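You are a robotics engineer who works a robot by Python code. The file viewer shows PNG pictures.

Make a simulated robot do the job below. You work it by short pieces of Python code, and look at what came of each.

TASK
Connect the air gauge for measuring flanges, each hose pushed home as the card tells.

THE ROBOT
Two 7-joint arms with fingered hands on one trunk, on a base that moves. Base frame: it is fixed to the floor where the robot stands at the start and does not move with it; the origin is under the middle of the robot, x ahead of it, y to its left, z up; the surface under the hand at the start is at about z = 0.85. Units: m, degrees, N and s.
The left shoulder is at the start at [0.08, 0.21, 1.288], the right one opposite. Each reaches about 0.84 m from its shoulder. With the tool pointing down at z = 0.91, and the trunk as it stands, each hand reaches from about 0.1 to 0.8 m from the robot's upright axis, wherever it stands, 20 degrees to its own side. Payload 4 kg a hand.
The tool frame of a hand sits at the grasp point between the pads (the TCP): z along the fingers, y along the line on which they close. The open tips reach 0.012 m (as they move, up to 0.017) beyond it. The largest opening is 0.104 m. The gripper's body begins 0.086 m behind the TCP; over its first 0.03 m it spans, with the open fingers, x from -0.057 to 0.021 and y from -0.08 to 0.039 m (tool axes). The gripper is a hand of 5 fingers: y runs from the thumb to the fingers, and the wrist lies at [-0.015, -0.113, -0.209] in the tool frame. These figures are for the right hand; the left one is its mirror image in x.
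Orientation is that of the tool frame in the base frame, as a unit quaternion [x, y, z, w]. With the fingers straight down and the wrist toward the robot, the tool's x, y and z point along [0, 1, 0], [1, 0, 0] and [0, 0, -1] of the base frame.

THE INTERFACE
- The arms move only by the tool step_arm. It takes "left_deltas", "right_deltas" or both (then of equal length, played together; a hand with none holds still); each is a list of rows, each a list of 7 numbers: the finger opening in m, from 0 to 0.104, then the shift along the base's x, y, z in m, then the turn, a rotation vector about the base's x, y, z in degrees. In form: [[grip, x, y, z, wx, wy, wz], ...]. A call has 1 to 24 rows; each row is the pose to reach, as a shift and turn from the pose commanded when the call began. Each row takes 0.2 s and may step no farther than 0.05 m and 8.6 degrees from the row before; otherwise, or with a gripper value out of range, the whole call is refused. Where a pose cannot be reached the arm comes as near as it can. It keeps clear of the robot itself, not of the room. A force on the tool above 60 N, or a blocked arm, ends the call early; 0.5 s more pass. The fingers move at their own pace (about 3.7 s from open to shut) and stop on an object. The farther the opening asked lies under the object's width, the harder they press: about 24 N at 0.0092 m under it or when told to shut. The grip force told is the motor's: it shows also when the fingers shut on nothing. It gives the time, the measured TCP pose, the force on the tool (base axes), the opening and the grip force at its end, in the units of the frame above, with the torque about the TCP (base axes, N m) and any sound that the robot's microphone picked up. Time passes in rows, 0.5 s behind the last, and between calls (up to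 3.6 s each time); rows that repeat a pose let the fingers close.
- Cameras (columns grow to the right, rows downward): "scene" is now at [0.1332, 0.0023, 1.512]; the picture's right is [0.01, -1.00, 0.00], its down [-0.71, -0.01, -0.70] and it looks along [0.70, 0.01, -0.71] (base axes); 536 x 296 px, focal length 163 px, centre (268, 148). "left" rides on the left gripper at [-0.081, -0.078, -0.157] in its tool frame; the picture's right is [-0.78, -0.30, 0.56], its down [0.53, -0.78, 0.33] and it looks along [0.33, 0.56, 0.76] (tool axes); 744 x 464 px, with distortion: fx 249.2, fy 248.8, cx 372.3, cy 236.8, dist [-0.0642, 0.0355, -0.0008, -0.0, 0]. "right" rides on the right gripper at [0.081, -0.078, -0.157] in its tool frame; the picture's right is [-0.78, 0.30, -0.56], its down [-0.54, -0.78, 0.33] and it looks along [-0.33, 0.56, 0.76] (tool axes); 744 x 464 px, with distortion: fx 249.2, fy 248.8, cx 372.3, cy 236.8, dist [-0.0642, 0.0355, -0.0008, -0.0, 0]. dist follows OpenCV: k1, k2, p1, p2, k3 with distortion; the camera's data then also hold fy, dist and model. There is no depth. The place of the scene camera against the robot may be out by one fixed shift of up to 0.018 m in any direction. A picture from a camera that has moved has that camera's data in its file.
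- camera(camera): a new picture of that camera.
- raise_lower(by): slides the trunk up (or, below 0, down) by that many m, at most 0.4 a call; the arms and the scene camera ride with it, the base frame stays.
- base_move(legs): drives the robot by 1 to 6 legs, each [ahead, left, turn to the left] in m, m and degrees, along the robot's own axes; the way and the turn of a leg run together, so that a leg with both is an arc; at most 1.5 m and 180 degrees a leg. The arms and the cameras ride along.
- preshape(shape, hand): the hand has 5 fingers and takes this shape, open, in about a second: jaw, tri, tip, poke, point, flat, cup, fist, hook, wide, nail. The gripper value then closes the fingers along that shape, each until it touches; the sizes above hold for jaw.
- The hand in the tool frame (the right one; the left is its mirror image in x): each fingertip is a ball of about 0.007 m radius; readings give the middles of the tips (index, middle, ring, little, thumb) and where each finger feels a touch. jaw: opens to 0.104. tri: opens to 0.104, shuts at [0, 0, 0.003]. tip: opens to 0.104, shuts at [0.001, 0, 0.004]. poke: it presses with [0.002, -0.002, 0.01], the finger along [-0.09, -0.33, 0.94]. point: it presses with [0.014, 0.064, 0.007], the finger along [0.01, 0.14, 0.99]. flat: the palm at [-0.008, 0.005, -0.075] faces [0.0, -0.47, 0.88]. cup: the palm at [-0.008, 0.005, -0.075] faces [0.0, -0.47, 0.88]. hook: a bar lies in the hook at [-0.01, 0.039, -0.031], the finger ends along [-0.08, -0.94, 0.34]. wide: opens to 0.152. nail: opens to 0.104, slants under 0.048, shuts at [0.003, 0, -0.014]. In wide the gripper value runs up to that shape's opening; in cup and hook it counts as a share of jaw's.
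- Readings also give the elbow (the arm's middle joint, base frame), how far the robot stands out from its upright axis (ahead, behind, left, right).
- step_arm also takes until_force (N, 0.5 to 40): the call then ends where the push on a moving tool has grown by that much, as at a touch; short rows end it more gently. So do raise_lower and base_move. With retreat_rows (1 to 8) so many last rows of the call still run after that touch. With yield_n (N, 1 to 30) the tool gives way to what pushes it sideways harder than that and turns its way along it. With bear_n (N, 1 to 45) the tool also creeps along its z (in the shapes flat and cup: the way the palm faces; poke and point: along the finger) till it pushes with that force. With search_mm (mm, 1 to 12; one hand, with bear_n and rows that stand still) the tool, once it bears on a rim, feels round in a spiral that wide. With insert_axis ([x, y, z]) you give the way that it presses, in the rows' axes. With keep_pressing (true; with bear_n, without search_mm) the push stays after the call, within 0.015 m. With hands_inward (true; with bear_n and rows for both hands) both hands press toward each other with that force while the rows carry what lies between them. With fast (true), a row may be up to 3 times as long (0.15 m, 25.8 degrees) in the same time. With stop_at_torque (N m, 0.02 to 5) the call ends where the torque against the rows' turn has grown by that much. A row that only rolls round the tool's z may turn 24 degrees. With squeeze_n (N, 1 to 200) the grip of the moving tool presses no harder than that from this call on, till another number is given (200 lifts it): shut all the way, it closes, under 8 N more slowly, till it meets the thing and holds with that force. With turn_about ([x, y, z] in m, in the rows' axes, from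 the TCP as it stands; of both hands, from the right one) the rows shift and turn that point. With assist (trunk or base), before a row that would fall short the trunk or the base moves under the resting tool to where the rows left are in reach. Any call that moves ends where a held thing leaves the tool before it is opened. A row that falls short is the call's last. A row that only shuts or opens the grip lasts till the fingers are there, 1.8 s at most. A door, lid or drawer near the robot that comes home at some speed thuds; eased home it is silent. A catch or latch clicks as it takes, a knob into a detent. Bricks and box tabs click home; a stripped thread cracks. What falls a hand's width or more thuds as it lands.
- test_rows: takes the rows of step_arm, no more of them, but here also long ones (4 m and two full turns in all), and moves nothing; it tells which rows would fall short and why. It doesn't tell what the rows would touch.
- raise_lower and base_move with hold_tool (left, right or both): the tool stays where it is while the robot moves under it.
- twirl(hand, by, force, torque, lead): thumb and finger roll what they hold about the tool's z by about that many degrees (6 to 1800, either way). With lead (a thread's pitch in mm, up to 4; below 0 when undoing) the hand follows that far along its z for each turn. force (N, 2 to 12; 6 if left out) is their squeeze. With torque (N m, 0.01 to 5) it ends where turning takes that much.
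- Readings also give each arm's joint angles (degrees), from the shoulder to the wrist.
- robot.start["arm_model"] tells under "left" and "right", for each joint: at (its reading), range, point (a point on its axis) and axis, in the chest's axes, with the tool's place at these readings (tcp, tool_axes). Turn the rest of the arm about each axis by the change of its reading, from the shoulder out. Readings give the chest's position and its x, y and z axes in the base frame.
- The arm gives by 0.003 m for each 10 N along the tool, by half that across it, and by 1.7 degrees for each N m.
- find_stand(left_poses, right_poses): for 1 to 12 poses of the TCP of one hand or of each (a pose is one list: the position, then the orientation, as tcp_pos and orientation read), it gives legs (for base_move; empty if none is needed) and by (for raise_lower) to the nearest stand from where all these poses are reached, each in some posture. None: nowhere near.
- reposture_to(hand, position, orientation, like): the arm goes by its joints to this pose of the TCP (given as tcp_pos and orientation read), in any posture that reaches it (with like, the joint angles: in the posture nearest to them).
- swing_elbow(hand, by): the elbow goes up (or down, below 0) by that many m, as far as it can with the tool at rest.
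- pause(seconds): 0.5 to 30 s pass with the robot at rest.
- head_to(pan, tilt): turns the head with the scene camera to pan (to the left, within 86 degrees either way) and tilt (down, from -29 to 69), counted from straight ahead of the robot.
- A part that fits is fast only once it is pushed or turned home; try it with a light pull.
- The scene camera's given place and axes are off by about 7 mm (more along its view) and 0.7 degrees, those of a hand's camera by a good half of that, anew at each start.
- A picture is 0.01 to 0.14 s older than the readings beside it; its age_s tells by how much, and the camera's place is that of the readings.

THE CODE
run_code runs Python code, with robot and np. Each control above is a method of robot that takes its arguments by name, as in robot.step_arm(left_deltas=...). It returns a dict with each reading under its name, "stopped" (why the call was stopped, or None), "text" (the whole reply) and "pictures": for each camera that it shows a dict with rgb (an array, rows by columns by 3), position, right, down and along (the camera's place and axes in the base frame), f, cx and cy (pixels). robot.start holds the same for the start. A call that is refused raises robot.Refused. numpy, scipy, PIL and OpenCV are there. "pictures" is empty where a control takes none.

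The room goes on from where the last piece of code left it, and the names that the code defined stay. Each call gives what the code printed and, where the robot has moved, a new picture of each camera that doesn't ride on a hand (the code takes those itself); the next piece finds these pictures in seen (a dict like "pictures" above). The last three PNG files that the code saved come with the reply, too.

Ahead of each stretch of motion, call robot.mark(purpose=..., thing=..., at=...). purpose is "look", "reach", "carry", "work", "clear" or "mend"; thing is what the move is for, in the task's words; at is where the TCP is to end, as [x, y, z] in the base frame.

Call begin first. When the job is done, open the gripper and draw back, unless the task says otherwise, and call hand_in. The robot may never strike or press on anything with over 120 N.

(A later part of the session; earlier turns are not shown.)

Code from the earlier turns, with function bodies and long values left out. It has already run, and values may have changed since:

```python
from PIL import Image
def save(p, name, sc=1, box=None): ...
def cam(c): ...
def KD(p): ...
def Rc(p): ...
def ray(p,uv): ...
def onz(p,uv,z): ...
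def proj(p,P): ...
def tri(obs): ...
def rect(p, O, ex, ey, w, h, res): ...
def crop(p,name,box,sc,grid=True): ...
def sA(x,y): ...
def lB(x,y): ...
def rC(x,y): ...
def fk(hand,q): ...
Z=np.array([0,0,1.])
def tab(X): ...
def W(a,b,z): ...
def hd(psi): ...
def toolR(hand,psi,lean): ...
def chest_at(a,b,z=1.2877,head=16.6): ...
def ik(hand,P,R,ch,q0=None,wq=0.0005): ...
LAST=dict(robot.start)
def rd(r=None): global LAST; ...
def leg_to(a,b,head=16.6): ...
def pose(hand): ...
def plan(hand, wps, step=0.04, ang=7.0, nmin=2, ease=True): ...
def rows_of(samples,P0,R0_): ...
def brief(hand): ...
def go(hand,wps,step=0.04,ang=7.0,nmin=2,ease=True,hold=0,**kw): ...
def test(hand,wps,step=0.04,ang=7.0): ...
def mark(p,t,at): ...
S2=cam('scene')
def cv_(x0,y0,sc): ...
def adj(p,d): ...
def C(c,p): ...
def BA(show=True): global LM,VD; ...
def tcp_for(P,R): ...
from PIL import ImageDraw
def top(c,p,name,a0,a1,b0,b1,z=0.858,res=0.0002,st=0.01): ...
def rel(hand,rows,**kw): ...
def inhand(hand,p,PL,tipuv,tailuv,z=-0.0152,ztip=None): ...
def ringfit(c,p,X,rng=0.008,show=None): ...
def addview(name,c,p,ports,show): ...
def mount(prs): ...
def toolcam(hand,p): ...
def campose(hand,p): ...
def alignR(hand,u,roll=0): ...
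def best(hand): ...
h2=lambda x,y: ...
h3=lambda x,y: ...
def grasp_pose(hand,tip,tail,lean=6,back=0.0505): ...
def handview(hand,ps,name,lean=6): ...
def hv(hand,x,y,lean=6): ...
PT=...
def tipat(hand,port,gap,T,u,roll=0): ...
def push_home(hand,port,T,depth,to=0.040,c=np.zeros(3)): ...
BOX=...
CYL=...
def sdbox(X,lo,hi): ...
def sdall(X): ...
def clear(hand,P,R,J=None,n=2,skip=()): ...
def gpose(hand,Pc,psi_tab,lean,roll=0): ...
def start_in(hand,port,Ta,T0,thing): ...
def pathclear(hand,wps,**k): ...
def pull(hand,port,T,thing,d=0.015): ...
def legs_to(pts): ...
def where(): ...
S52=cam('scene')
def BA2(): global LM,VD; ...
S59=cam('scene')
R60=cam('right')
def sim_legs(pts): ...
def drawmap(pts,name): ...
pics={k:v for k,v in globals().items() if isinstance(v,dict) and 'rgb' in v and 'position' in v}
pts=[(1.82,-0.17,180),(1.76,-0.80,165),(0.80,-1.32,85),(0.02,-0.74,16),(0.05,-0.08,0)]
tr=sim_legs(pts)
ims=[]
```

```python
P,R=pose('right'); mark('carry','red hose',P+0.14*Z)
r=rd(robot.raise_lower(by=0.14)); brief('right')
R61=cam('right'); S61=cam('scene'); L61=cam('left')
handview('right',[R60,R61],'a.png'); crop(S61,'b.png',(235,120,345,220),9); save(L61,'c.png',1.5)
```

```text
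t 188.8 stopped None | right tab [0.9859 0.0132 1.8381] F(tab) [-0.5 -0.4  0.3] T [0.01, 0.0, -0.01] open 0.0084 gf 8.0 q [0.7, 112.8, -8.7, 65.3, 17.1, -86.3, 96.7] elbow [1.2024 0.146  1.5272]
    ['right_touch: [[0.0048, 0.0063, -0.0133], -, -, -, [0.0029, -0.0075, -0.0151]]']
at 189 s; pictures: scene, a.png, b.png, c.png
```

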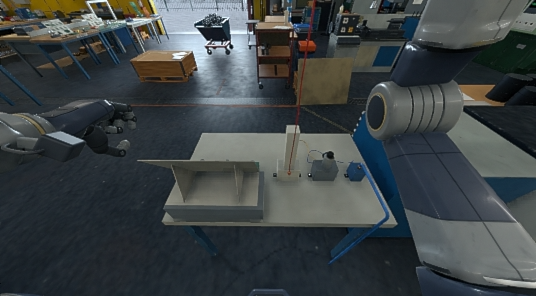

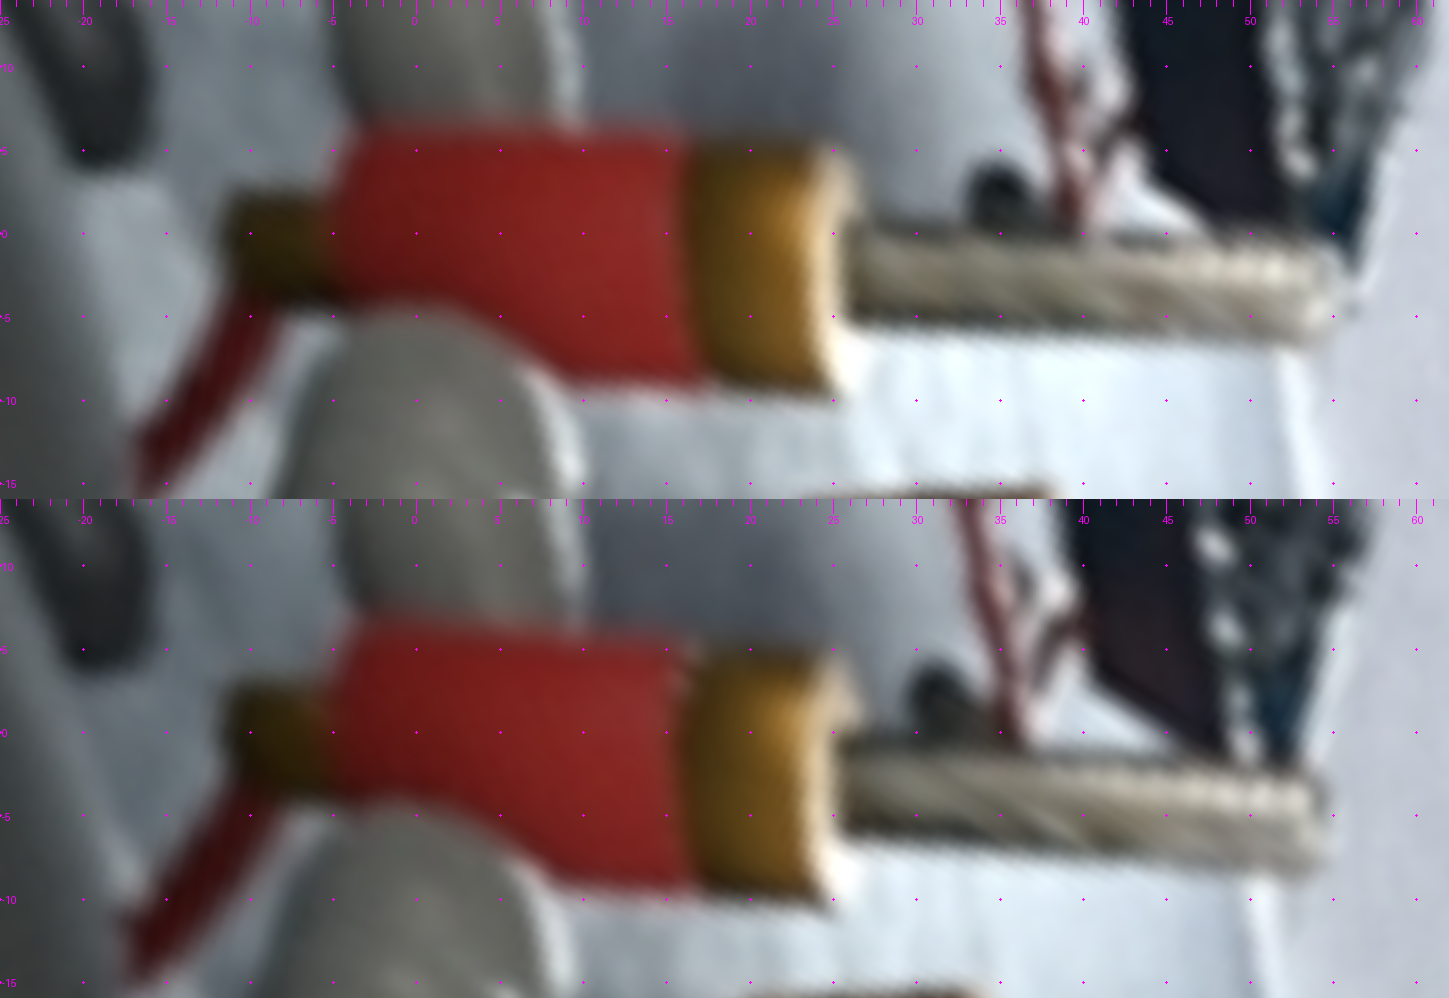

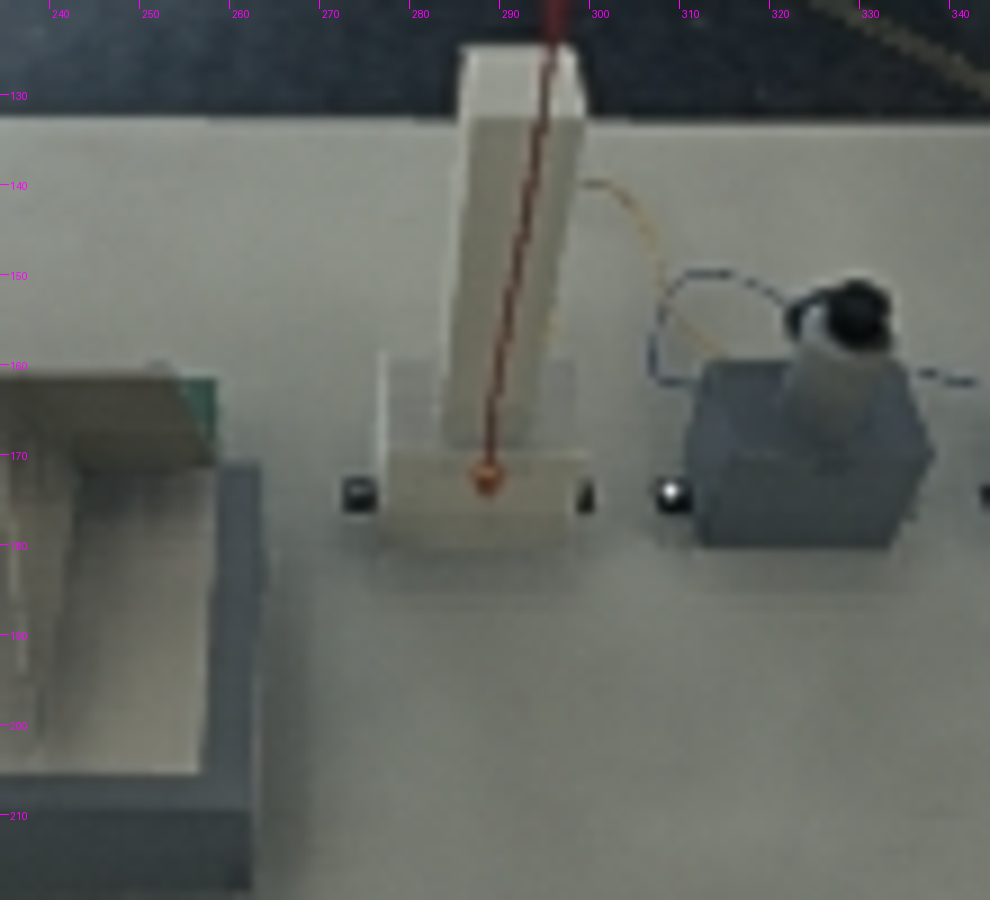

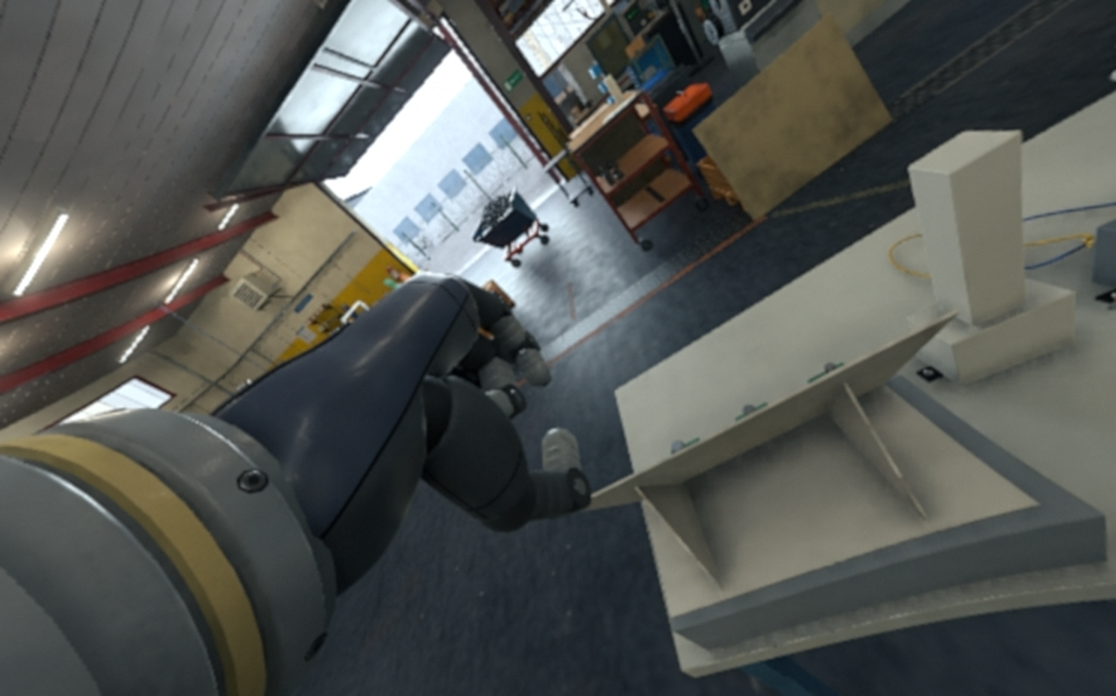

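```python
for ba,bb in ((0.2,-0.3),(0.2,-0.22),(0.2,-0.15),(0.22,-0.15),(0.2,-0.1)):
    print('base',ba,bb)
    for hand,port,q0 in (('right','g3',[20,60,-100,70,25,-60,30]),('left','colout',[20,60,-100,70,25,-60,30])):
        T=hv(hand,54.5,-4); U=T-hv(hand,-11,-0.5)
        for gap in (0.05,-0.043):
            Pw,Rw=tipat(hand,port,gap,T,U,0)
            q,e,ea,J=ik(hand,Pw,Rw,chest_at(ba,bb),q0); print(' ',hand,gap,q.round(0),round(e,4),round(ea,1),tab(J[3]).round(2),clear(hand,Pw,Rw,J,n=3,skip=('table',)))
```

```text
base 0.2 -0.3
  right 0.05 [  -0.   35.  -41.   69.  -11. -115.  124.] 0.0004 0.0 [ 0.44 -0.52  1.03] [(0.081, 'p2', 'cam'), (0.088, 'p3', 'cam'), (0.091, 'g3', 'tbase')]
  right -0.043 [ -0.  61. -73.  40.  28. -99. 134.] 0.0 0.0 [ 0.54 -0.53  1.14] [(0.0, 'g3', 'ttip'), (0.024, 'p3', 'palm'), (0.053, 'g2', 'tmcp')]
  left 0.05 [  40.   40.  -71.   79.    2. -107.  118.] 0.0 0.0 [0.41 0.04 1.05] [(0.077, 'column', 'cam'), (0.086, 'colbase', 'tbase'), (0.099, 'p1', 'cam')]
  left -0.043 [ 25.  56. -73.  52.  19. -96. 121.] 0.0 0.0 [0.5  0.03 1.12] [(-0.006, 'colbase', 'tbase'), (0.014, 'column', 'palm'), (0.072, 'card', 'cam')]
base 0.2 -0.22
  right 0.05 [  26.   41.  -69.   76.    5. -112.  127.] 0.0 0.0 [ 0.45 -0.53  1.06] [(0.081, 'p2', 'cam'), (0.088, 'p3', 'cam'), (0.091, 'g3', 'tbase')]
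  right -0.043 [ 13.  58. -73.  49.  22. -99. 128.] 0.0 0.0 [ 0.52 -0.51  1.12] [(0.0, 'g3', 'ttip'), (0.024, 'p3', 'palm'), (0.053, 'g2', 'tmcp')]
  left 0.05 [  25.   41.  -69.   76.    5. -113.  128.] 0.0 0.0 [0.45 0.09 1.06] [(0.077, 'column', 'cam'), (0.086, 'colbase', 'tbase'), (0.099, 'p1', 'cam')]
  left -0.043 [ 13.  58. -72.  49.  22. -99. 129.] 0.0 0.0 [0.52 0.06 1.12] [(-0.006, 'colbase', 'tbase'), (0.014, 'column', 'palm'), (0.072, 'card', 'cam')]
base 0.2 -0.15
  right 0.05 [  38.   40.  -71.   79.    2. -108.  118.] 0.0 0.0 [ 0.42 -0.49  1.05] [(0.081, 'p2', 'cam'), (0.088, 'p3', 'cam'), (0.091, 'g3', 'tbase')]
  right -0.043 [ 24.  57. -73.  52.  19. -96. 122.] 0.0 0.0 [ 0.5  -0.48  1.12] [(0.0, 'g3', 'ttip'), (0.024, 'p3', 'palm'), (0.053, 'g2', 'tmcp')]
  left 0.05 [   1.   34.  -41.   70.  -12. -115.  123.] 0.0004 0.0 [0.44 0.07 1.03] [(0.077, 'column', 'cam'), (0.086, 'colbase', 'tbase'), (0.099, 'p1', 'cam')]
  left -0.043 [   1.   61.  -73.   41.   28. -100.  134.] 0.0 0.0 [0.54 0.08 1.14] [(-0.006, 'colbase', 'tbase'), (0.014, 'column', 'palm'), (0.072, 'card', 'cam')]
base 0.22 -0.15
  right 0.05 [  42.   36.  -72.   84.   -1. -109.  117.] 0.0 0.0 [ 0.42 -0.49  1.04] [(0.081, 'p2', 'cam'), (0.088, 'p3', 'cam'), (0.091, 'g3', 'tbase')]
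  right -0.043 [ 27.  53. -72.  59.  15. -99. 122.] 0.0 0.0 [ 0.5  -0.48  1.1 ] [(0.0, 'g3', 'ttip'), (0.024, 'p3', 'palm'), (0.053, 'g2', 'tmcp')]
  left 0.05 [  -9.   28.  -25.   75.  -24. -115.  117.] 0.0003 0.0 [0.42 0.05 1.01] [(0.077, 'column', 'cam'), (0.086, 'colbase', 'tbase'), (0.099, 'p1', 'cam')]
  left -0.043 [   4.   57.  -71.   49.   24. -104.  135.] 0.0 0.0 [0.55 0.1  1.12] [(-0.006, 'colbase', 'tbase'), (0.014, 'column', 'palm'), (0.072, 'card', 'cam')]
base 0.2 -0.1
  right 0.05 [  46.   40.  -72.   79.    2. -103.  113.] 0.0 0.0 [ 0.4  -0.46  1.06] [(0.081, 'p2', 'cam'), (0.088, 'p3', 'cam'), (0.091, 'g3', 'tbase')]
  right -0.043 [ 30.  57. -74.  52.  18. -92. 117.] 0.0 0.0 [ 0.49 -0.45  1.12] [(0.0, 'g3', 'ttip'), (0.024, 'p3', 'palm'), (0.053, 'g2', 'tmcp')]
  left 0.05 [ -15.   36.  -27.   63.  -18. -115.  125.] 0.0004 0.0 [0.44 0.08 1.04] [(0.077, 'column', 'cam'), (0.086, 'colbase', 'tbase'), (0.099, 'p1', 'cam')]
  left -0.043 [ -8.  64. -74.  32.  33. -98. 137.] 0.0 0.0 [0.55 0.09 1.15] [(-0.006, 'colbase', 'tbase'), (0.014, 'column', 'palm'), (0.072, 'card', 'cam')]
at 189 s; pictures: none, as the robot has not moved
```

```python
RB=lambda f,l,z:W(1.563-f,-0.07-l,z)
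for psi in (50,70):
  for f,l in ((0.42,0.09),(0.44,0.14)):
    wps=[(RB(f+0.02,l,1.72),toolR('right',180+psi+16.6,90),0.0),(RB(f,l,1.66),toolR('right',180+psi+16.6,90),0.0),(RB(f-0.04,l,1.56),toolR('right',180+psi+16.6,80),0.0)]
    print(psi,f,l); test('right',wps,step=0.03)
    ch=(np.array(LAST['chest position']),np.array(LAST['chest axes']).T); q=np.array(LAST['right_joint angles'])
    for Pw,Rw,g in wps:
        q,e,ea,J=ik('right',Pw,Rw,ch,q); print(q.round(0),round(e,4),round(ea,1),tab(J[3]),tab(J[5]))
print(tab(pose('left')[0]))
for zc in (1.29,1.33,1.37):
    hand,port='right','g3'; T=hv(hand,54.5,-4); U=T-hv(hand,-11,-0.5)
    for roll in (0,6):
      for gap in (0.05,-0.043):
        Pw,Rw=tipat(hand,port,gap,T,U,roll)
        q,e,ea,J=ik(hand,Pw,Rw,chest_at(.2,-.22,zc),[20,60,-100,70,25,-60,30]); print(zc,roll,gap,q.round(0),round(e,4),round(ea,1),tab(J[3]).round(2),clear(hand,Pw,Rw,J,n=3))
```

```text
50 0.42 0.09
16 every row is in reach
right fingertips at the last pose, as now bent (base frame): [[1.175, 0.201, 1.567], [1.205, 0.237, 1.562], [1.211, 0.246, 1.548], [1.214, 0.251, 1.537], [1.198, 0.193, 1.567]]
[ -20.  101.  -33.   95.    0. -108.  122.] 0.0 0.0 [1.2035 0.0481 1.4685] [ 1.3444 -0.0726  1.7051]
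[ -19.   93.  -38.  107.   -3. -112.  126.] 0.0 0.0 [1.1994 0.0528 1.4273] [ 1.3645 -0.0726  1.6451]
[ -46.   69.  -22.  118.  -39. -115.   96.] 0.0001 0.0 [ 1.2937 -0.0528  1.3026] [ 1.404  -0.0731  1.5816]
50 0.44 0.14
17 every row is in reach
right fingertips at the last pose, as now bent (base frame): [[1.17, 0.147, 1.567], [1.2, 0.184, 1.562], [1.206, 0.193, 1.548], [1.209, 0.198, 1.537], [1.193, 0.139, 1.567]]
[ -25.  100.  -36.   86.   -4. -101.  125.] 0.0 0.0 [1.2129 0.0219 1.4662] [ 1.3244 -0.1226  1.7051]
[ -24.   92.  -41.   97.   -8. -105.  129.] 0.0 0.0 [1.2081 0.0278 1.4233] [ 1.3445 -0.1226  1.6451]
[ -35.   75.  -37.  108.  -24. -115.  116.] 0.0001 0.0 [ 1.2467 -0.0154  1.3367] [ 1.384  -0.1231  1.5816]
70 0.42 0.09
16 every row is in reach
right fingertips at the last pose, as now bent (base frame): [[1.169, 0.198, 1.567], [1.185, 0.243, 1.562], [1.188, 0.253, 1.548], [1.189, 0.259, 1.537], [1.194, 0.199, 1.567]]
[-15.  94. -19.  99.  19. -96. 112.] 0.0 0.0 [1.1954 0.0677 1.4325] [ 1.3012 -0.0021  1.7051]
[-14.  84. -22. 111.  15. -98. 115.] 0.0 0.0 [1.198  0.0737 1.3815] [ 1.3212 -0.0021  1.6451]
[ -13.   75.  -30.  125.   14. -109.  117.] 0.0 0.0 [1.2068 0.0825 1.338 ] [ 1.361  -0.0027  1.5817]
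70 0.44 0.14
17 every row is in reach
right fingertips at the last pose, as now bent (base frame): [[1.165, 0.144, 1.567], [1.18, 0.189, 1.562], [1.183, 0.199, 1.548], [1.184, 0.205, 1.537], [1.189, 0.145, 1.567]]
[-20.  94. -23.  91.  14. -89. 114.] 0.0 0.0 [1.2018 0.0451 1.4319] [ 1.2812 -0.0521  1.7051]
[-19.  84. -27. 103.  10. -91. 117.] 0.0 0.0 [1.2037 0.0526 1.3806] [ 1.3012 -0.0521  1.6451]
[ -18.   75.  -35.  116.    8. -102.  118.] 0.0 0.0 [1.2125 0.0623 1.3354] [ 1.341  -0.0527  1.5817]
[ 1.1578 -0.3768  1.4297]
1.29 0 0.05 [  26.   41.  -69.   76.    5. -112.  127.] 0.0 0.0 [ 0.44 -0.53  1.06] [(0.065, 'table', 'ipip'), (0.081, 'p2', 'cam'), (0.088, 'p3', 'cam')]
1.29 0 -0.043 [ 13.  58. -73.  48.  22. -98. 128.] 0.0 0.0 [ 0.52 -0.51  1.13] [(0.0, 'g3', 'ttip'), (0.024, 'p3', 'palm'), (0.053, 'g2', 'tmcp')]
1.29 6 0.05 [  23.   42.  -71.   73.    3. -114.  129.] 0.0 0.0 [ 0.45 -0.52  1.06] [(0.068, 'p2', 'cam'), (0.07, 'table', 'ipip'), (0.09, 'g3', 'tbase')]
1.29 6 -0.043 [  10.   58.  -75.   45.   21. -100.  130.] 0.0 0.0 [ 0.53 -0.49  1.13] [(0.0, 'g3', 'ttip'), (0.024, 'p3', 'palm'), (0.041, 'p2', 'cam')]
1.33 0 0.05 [  26.   40.  -72.   70.    6. -106.  130.] 0.0 0.0 [ 0.44 -0.53  1.1 ] [(0.065, 'table', 'ipip'), (0.081, 'p2', 'cam'), (0.088, 'p3', 'cam')]
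1.33 0 -0.043 [ 11.  56. -75.  41.  24. -92. 130.] 0.0 0.0 [ 0.52 -0.5   1.16] [(0.0, 'g3', 'ttip'), (0.024, 'p3', 'palm'), (0.053, 'g2', 'tmcp')]
1.33 6 0.05 [  22.   41.  -74.   67.    4. -108.  133.] 0.0 0.0 [ 0.45 -0.52  1.1 ] [(0.068, 'p2', 'cam'), (0.07, 'table', 'ipip'), (0.09, 'g3', 'tbase')]
1.33 6 -0.043 [  6.  57. -78.  36.  23. -93. 132.] 0.0 0.0 [ 0.53 -0.48  1.16] [(0.0, 'g3', 'ttip'), (0.024, 'p3', 'palm'), (0.041, 'p2', 'cam')]
1.37 0 0.05 [ 24.  39. -75.  63.   7. -99. 133.] 0.0 0.0 [ 0.44 -0.52  1.13] [(0.065, 'table', 'ipip'), (0.081, 'p2', 'cam'), (0.088, 'p3', 'cam')]
1.37 0 -0.043 [  6.  55. -78.  32.  27. -84. 131.] 0.0 0.0 [ 0.52 -0.48  1.2 ] [(0.0, 'g3', 'ttip'), (0.024, 'p3', 'palm'), (0.053, 'g2', 'tmcp')]
1.37 6 0.05 [  20.   40.  -77.   59.    6. -101.  136.] 0.0 0.0 [ 0.45 -0.51  1.14] [(0.068, 'p2', 'cam'), (0.07, 'table', 'ipip'), (0.09, 'g3', 'tbase')]
1.37 6 -0.043 [  1.  56. -81.  25.  28. -85. 133.] 0.0001 0.0 [ 0.53 -0.45  1.2 ] [(0.0, 'g3', 'ttip'), (0.024, 'p3', 'palm'), (0.041, 'p2', 'cam')]
at 189 s; pictures: scene
```

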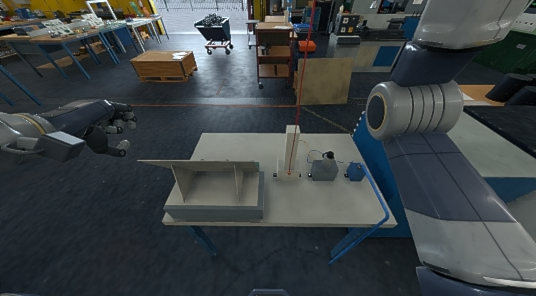

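```python
pts=[(1.82,-0.17,180),(1.76,-0.80,165),(0.80,-1.32,85),(0.04,-0.72,16)]
mark('carry','red hose',W(0.62,-0.64,1.84))
r=rd(robot.base_move(legs=legs_to(pts))); where(); brief('right')
R62=cam('right'); S62=cam('scene'); L62=cam('left')
handview('right',[R61,R62],'a.png'); save(S62,'b.png',2.5)
```

```text
base [ 0.0379 -0.7189  0.    ] 15.8 out [0.604, 0.27, 0.577, 0.272] None 206.7
t 206.7 stopped None | right tab [ 0.618  -0.6346  1.8391] F(tab) [ 0.1  0.3 -1.1] T [0.02, 0.0, -0.01] open 0.0083 gf 8.1 q [0.8, 112.7, -8.6, 65.4, 17.0, -86.1, 96.8] elbow [ 0.4494 -0.8232  1.5273]
    ['right_touch: [[0.0041, 0.0063, -0.0141], -, -, -, [0.0041, -0.0078, -0.0153]]', 'cut short: leg 3, 4']
at 207 s; pictures: scene, a.png, b.png
```

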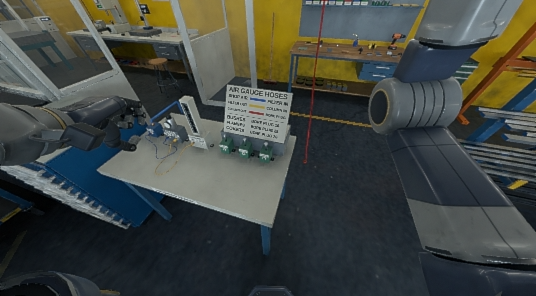

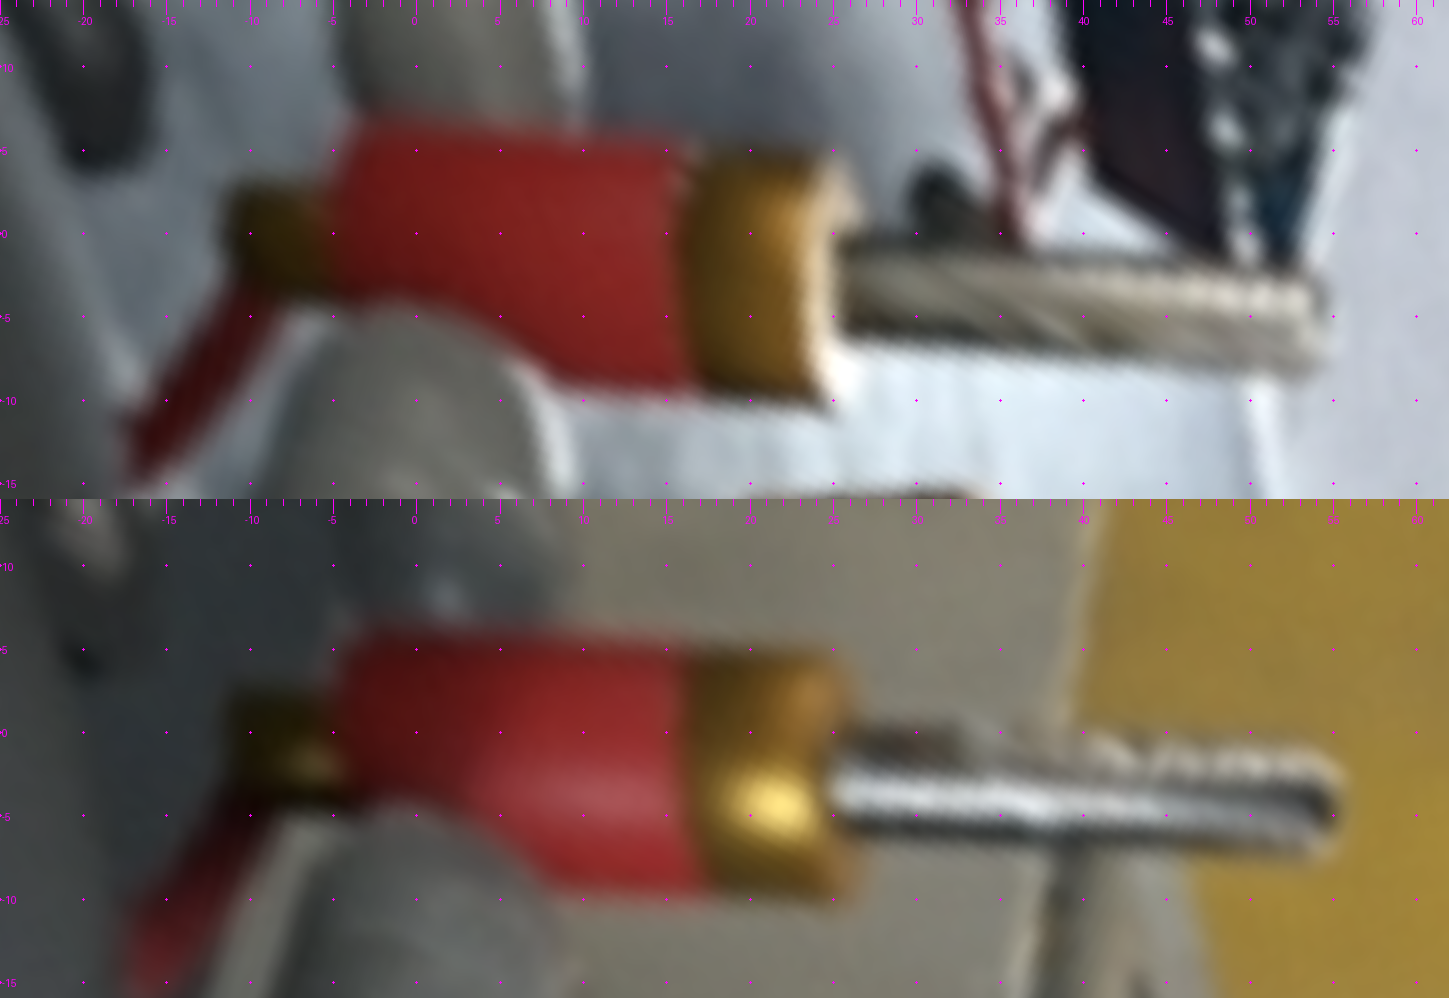

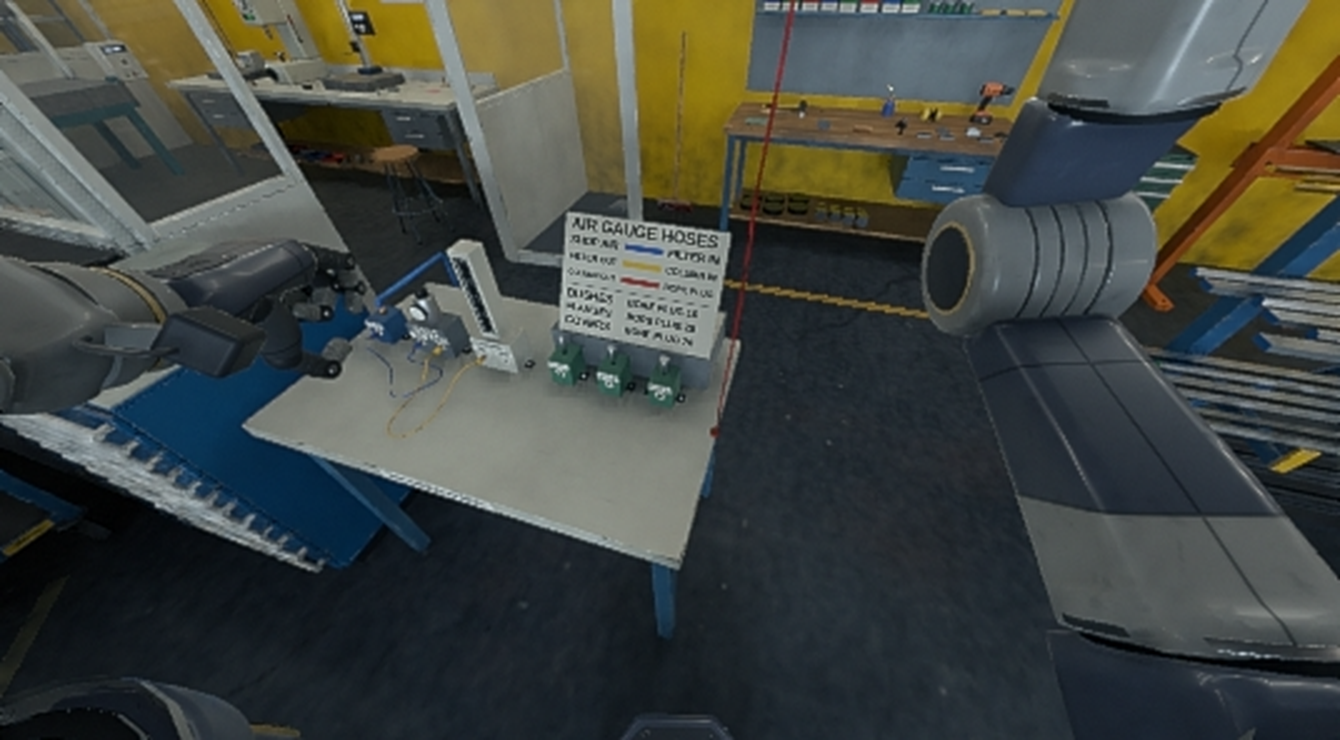

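```python
def overlay(c,p,name,box,sc):
    im=Image.fromarray(p['rgb']).crop(box).resize((int((box[2]-box[0])*sc),int((box[3]-box[1])*sc)),Image.BICUBIC); d=ImageDraw.Draw(im); cc=C(c,p)
    X=[W(.8996,-.547,.962),W(.8996,-.125,.962),W(1.052,-.547,1.223),W(1.052,-.125,1.223),W(.443,-.6,.8503),W(.443,.55,.8503),W(.817,.0075,1.208),W(.817,.063,1.208)]+list(PT.values())
    for u in proj(cc,X):
        x,y=(u[0]+.5-box[0])*sc,(u[1]+.5-box[1])*sc; d.ellipse([x-3,y-3,x+3,y+3],outline=(255,0,255))
    im.save(name)
overlay('scene',S62,'a.png',(90,70,320,240),6); print(LAST['text'][-400:])
drawmap([(0.2,-0.22,0)],'b.png')
```

```text
gles: [0.8, 112.7, -8.6, 65.4, 17.0, -86.1, 96.8]
right_elbow: [0.6659, -0.6605, 1.5273]
trunk travel left (down, up): [-0.805, 0.035]
robot x, y, heading: [0.2417, -0.6781, 32.6]
stands out: [0.604, 0.27, 0.577, 0.272]
chest position: [0.2421, -0.6727, 1.4297]
chest axes: [[0.8401, 0.5424, -0.0022], [-0.5424, 0.8401, -0.0024], [0.0006, 0.0032, 1.0]]
head pan, tilt: [0.8, 45.4]
cut short: leg 3, 4
hose-card 0.13268929573066263 [[  0.23   0.47 -15.8 ]]
at 207 s; pictures: a.png, b.png
```

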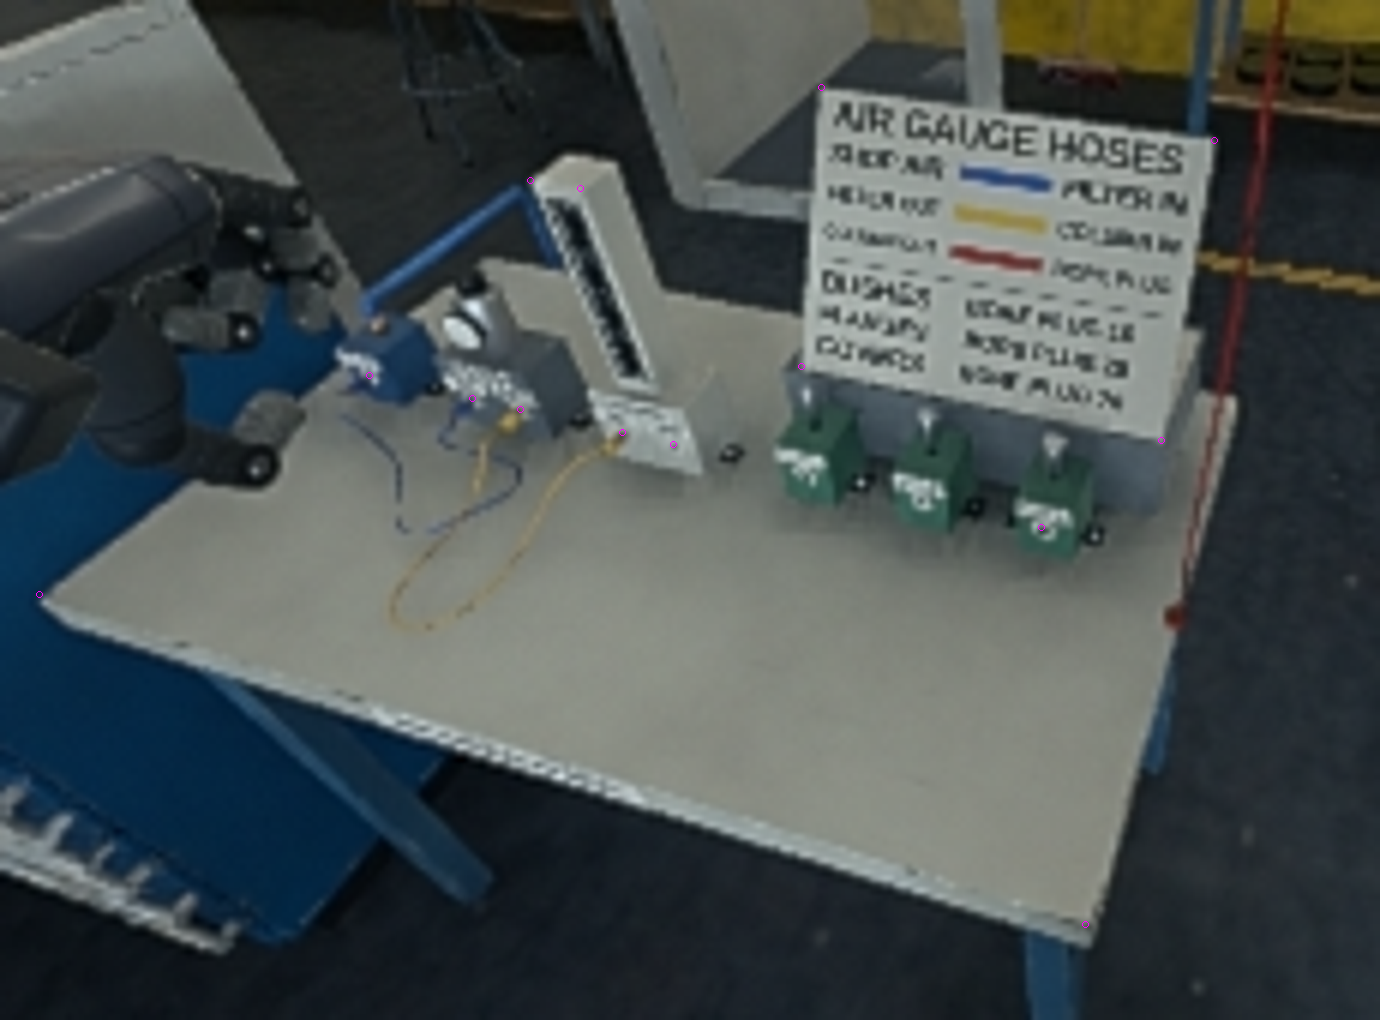

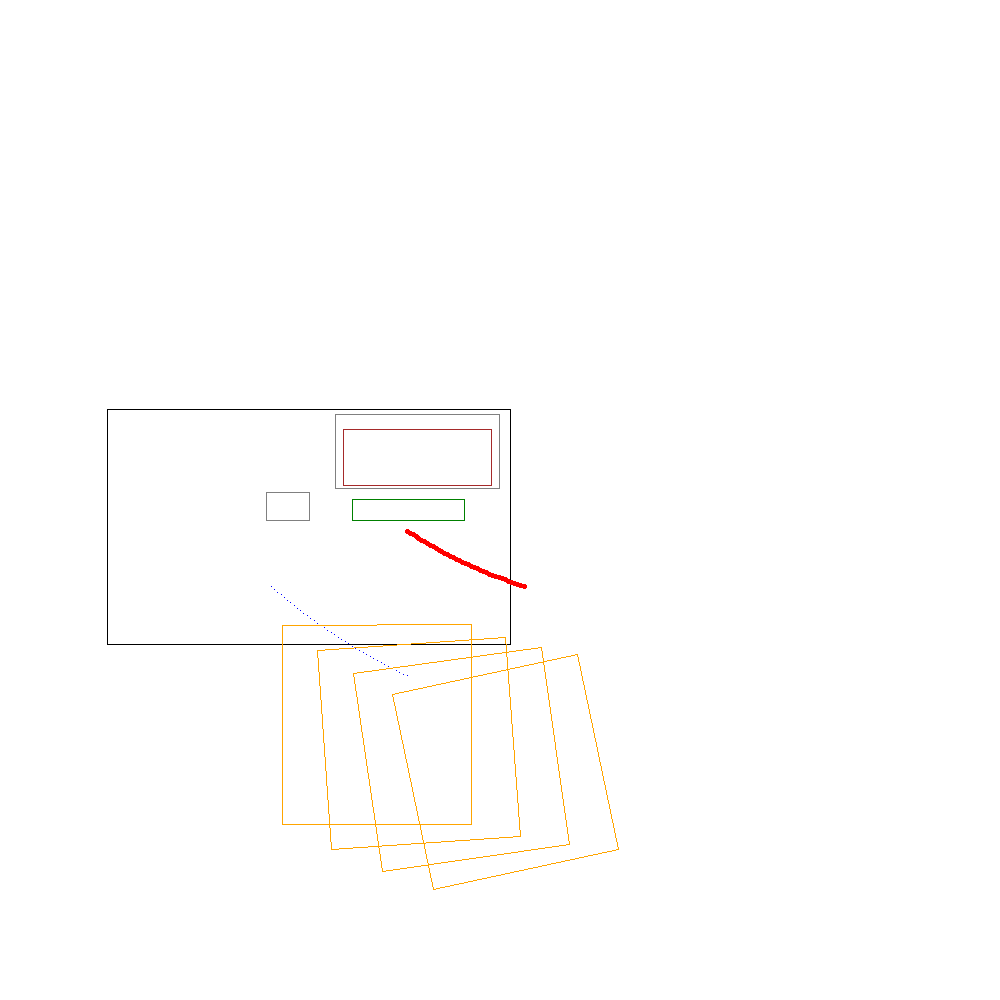

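```python
for a,b in ((0.64,-0.10),(0.66,-0.06),(0.66,-0.16)):
  for psi in (20,0,-20,-45,-80):
    Pw,Rw=gpose('left',W(a,b,0.8582),psi,6)
    q,e,ea,J=ik('left',Pw,Rw,chest_at(.2,-.22,1.33),[30,50,-80,80,15,-90,100]); print(a,b,psi,q.round(0),round(e,4),round(ea,1),tab(J[3]).round(2),clear('left',Pw,Rw,J,n=2,skip=('table',)))
def RB(f,l,z):
    x,y,h=LAST['robot x, y, heading']; h=np.radians(h); return np.array([x+f*np.cos(h)-l*np.sin(h),y+f*np.sin(h)+l*np.cos(h),z])
h=LAST['robot x, y, heading'][2]
for psi in (45,55):
    test('right',[(RB(0.45,0.13,1.79),toolR('right',h+psi,90),0.0)],step=0.03)
```

```text
0.64 -0.1 20 [   3.   38.  -66.   59.   17. -112.  160.] 0.0 0.0 [0.46 0.02 1.09] [(0.086, 'p1', 'cam'), (0.092, 'g1', 'cam')]
0.64 -0.1 0 [  11.   35.  -75.   69.    8. -108.  145.] 0.0 0.0 [0.44 0.04 1.08] [(0.109, 'g1', 'cam'), (0.11, 'p1', 'cam')]
0.64 -0.1 -20 [  23.   32.  -87.   78.    0. -101.  130.] 0.0 0.0 [0.42 0.07 1.08] [(0.131, 'colbase', 'ipip'), (0.135, 'g1', 'cam')]
0.64 -0.1 -45 [  39.   37. -107.   88.   -1.  -87.  115.] 0.0 0.0 [0.41 0.12 1.09] [(0.114, 'colbase', 'ipip'), (0.132, 'g1', 'ipip')]
0.64 -0.1 -80 [  50.   50. -124.   95.    3.  -60.   97.] 0.0 0.0 [0.42 0.18 1.15] [(0.105, 'g1', 'ipip'), (0.111, 'colbase', 'ipip')]
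0.66 -0.06 20 [   9.   39.  -67.   59.   15. -110.  155.] 0.0 0.0 [0.46 0.04 1.09] [(0.078, 'p1', 'cam'), (0.082, 'g1', 'cam')]
0.66 -0.06 0 [  18.   35.  -77.   69.    6. -105.  140.] 0.0 0.0 [0.44 0.06 1.08] [(0.092, 'p1', 'cam'), (0.095, 'g1', 'cam')]
0.66 -0.06 -20 [ 31.  33. -89.  79.   0. -97. 125.] 0.0 0.0 [0.41 0.09 1.08] [(0.11, 'colbase', 'ipip'), (0.118, 'g1', 'cam')]
0.66 -0.06 -45 [  46.   40. -109.   88.    1.  -82.  112.] 0.0 0.0 [0.4  0.14 1.1 ] [(0.09, 'colbase', 'ipip'), (0.11, 'column', 'ipip')]
0.66 -0.06 -80 [  56.   53. -123.   93.    6.  -53.   91.] 0.0 0.0 [0.41 0.2  1.16] [(0.077, 'colbase', 'ipip'), (0.106, 'column', 'ipip')]
0.66 -0.16 20 [ -13.   47.  -62.   43.   26. -108.  163.] 0.0001 0.0 [ 0.49 -0.04  1.12] [(0.078, 'p1', 'cam'), (0.082, 'g1', 'cam')]
0.66 -0.16 0 [  -6.   42.  -70.   55.   17. -106.  150.] 0.0 0.0 [ 0.48 -0.01  1.1 ] [(0.099, 'g2', 'cam'), (0.103, 'p2', 'cam')]
0.66 -0.16 -20 [   3.   38.  -78.   66.    8. -101.  135.] 0.0 0.0 [0.46 0.02 1.09] [(0.115, 'g1', 'ipip'), (0.119, 'g2', 'cam')]
0.66 -0.16 -45 [ 18.  36. -92.  78.   1. -89. 117.] 0.0 0.0 [0.44 0.06 1.09] [(0.092, 'g1', 'ipip'), (0.126, 'colbase', 'ipip')]
0.66 -0.16 -80 [  37.   44. -111.   87.    4.  -64.   94.] 0.0 0.0 [0.44 0.13 1.12] [(0.076, 'g1', 'ipip'), (0.108, 'p1', 'ipip')]
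10 right hand would fall short: row 8, 9, 10 (row 8: the arm would meet the robot's body; short by 0.028 m and 1.0 degrees; no clear posture reaches the last pose from here; it does with the base 0.0 m ahead and 0.1 to the left; it does with the tool turned by [0.0, 0.0, 15.0] degrees about the base axes; with assist the robot looks for a place from which the rows are in reach)
right fingertips at the last pose, as now bent (base frame): [[0.559, -0.343, 1.794], [0.538, -0.384, 1.781], [0.534, -0.391, 1.765], [0.533, -0.395, 1.753], [0.537, -0.339, 1.793]]
10 every row is in reach
right fingertips at the last pose, as now bent (base frame): [[0.562, -0.342, 1.794], [0.548, -0.385, 1.781], [0.546, -0.393, 1.765], [0.545, -0.397, 1.753], [0.539, -0.342, 1.793]]
at 210 s; pictures: scene
```

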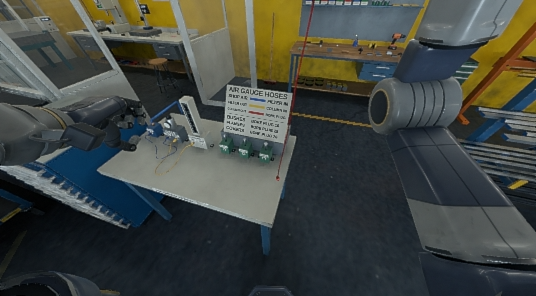

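```python
mark('carry','red hose',W(0.65,-0.10,1.775))
go('right',[(RB(0.45,0.12,1.775),toolR('right',h+56,90),0.0)],step=0.03)
r=rd(robot.base_move(legs=legs_to([(0.2,-0.22,0)]))); where(); brief('right')
R63=cam('right'); S63=cam('scene'); L63=cam('left')
handview('right',[R62,R63],'a.png'); save(S63,'b.png',2.5); save(L63,'c.png',1.5)
```

```text
t 213.0 stopped None | right tab [ 0.437  -0.4825  1.7756] F(tab) [ 1.   0.1 -1.4] T [0.04, 0.01, -0.02] open 0.0084 gf 7.8 q [-22.1, 108.2, -29.6, 83.3, 6.0, -100.6, 119.2] elbow [ 0.4104 -0.726   1.5078]
    ['right_touch: [[0.0046, 0.0066, -0.0137], -, -, -, [0.003, -0.008, -0.0149]]', "right joints allow a turn about the tool's z of: [0.0, -110.0]"]
base [ 0.1998 -0.214   0.    ] -1.0 out [0.479, 0.27, 0.577, 0.291] None 216.9
t 216.9 stopped None | right tab [ 0.6537 -0.0997  1.7757] F(tab) [-0.6  0.7 -0.3] T [0.0, 0.0, 0.01] open 0.0084 gf 7.9 q [-22.2, 108.2, -29.7, 83.0, 6.0, -100.5, 119.2] elbow [ 0.5508 -0.3241  1.5107]
    ['right_touch: [[0.0039, 0.0059, -0.0139], -, -, -, [0.0042, -0.0082, -0.0152]]']
at 218 s; pictures: scene, a.png, b.png, c.png
```

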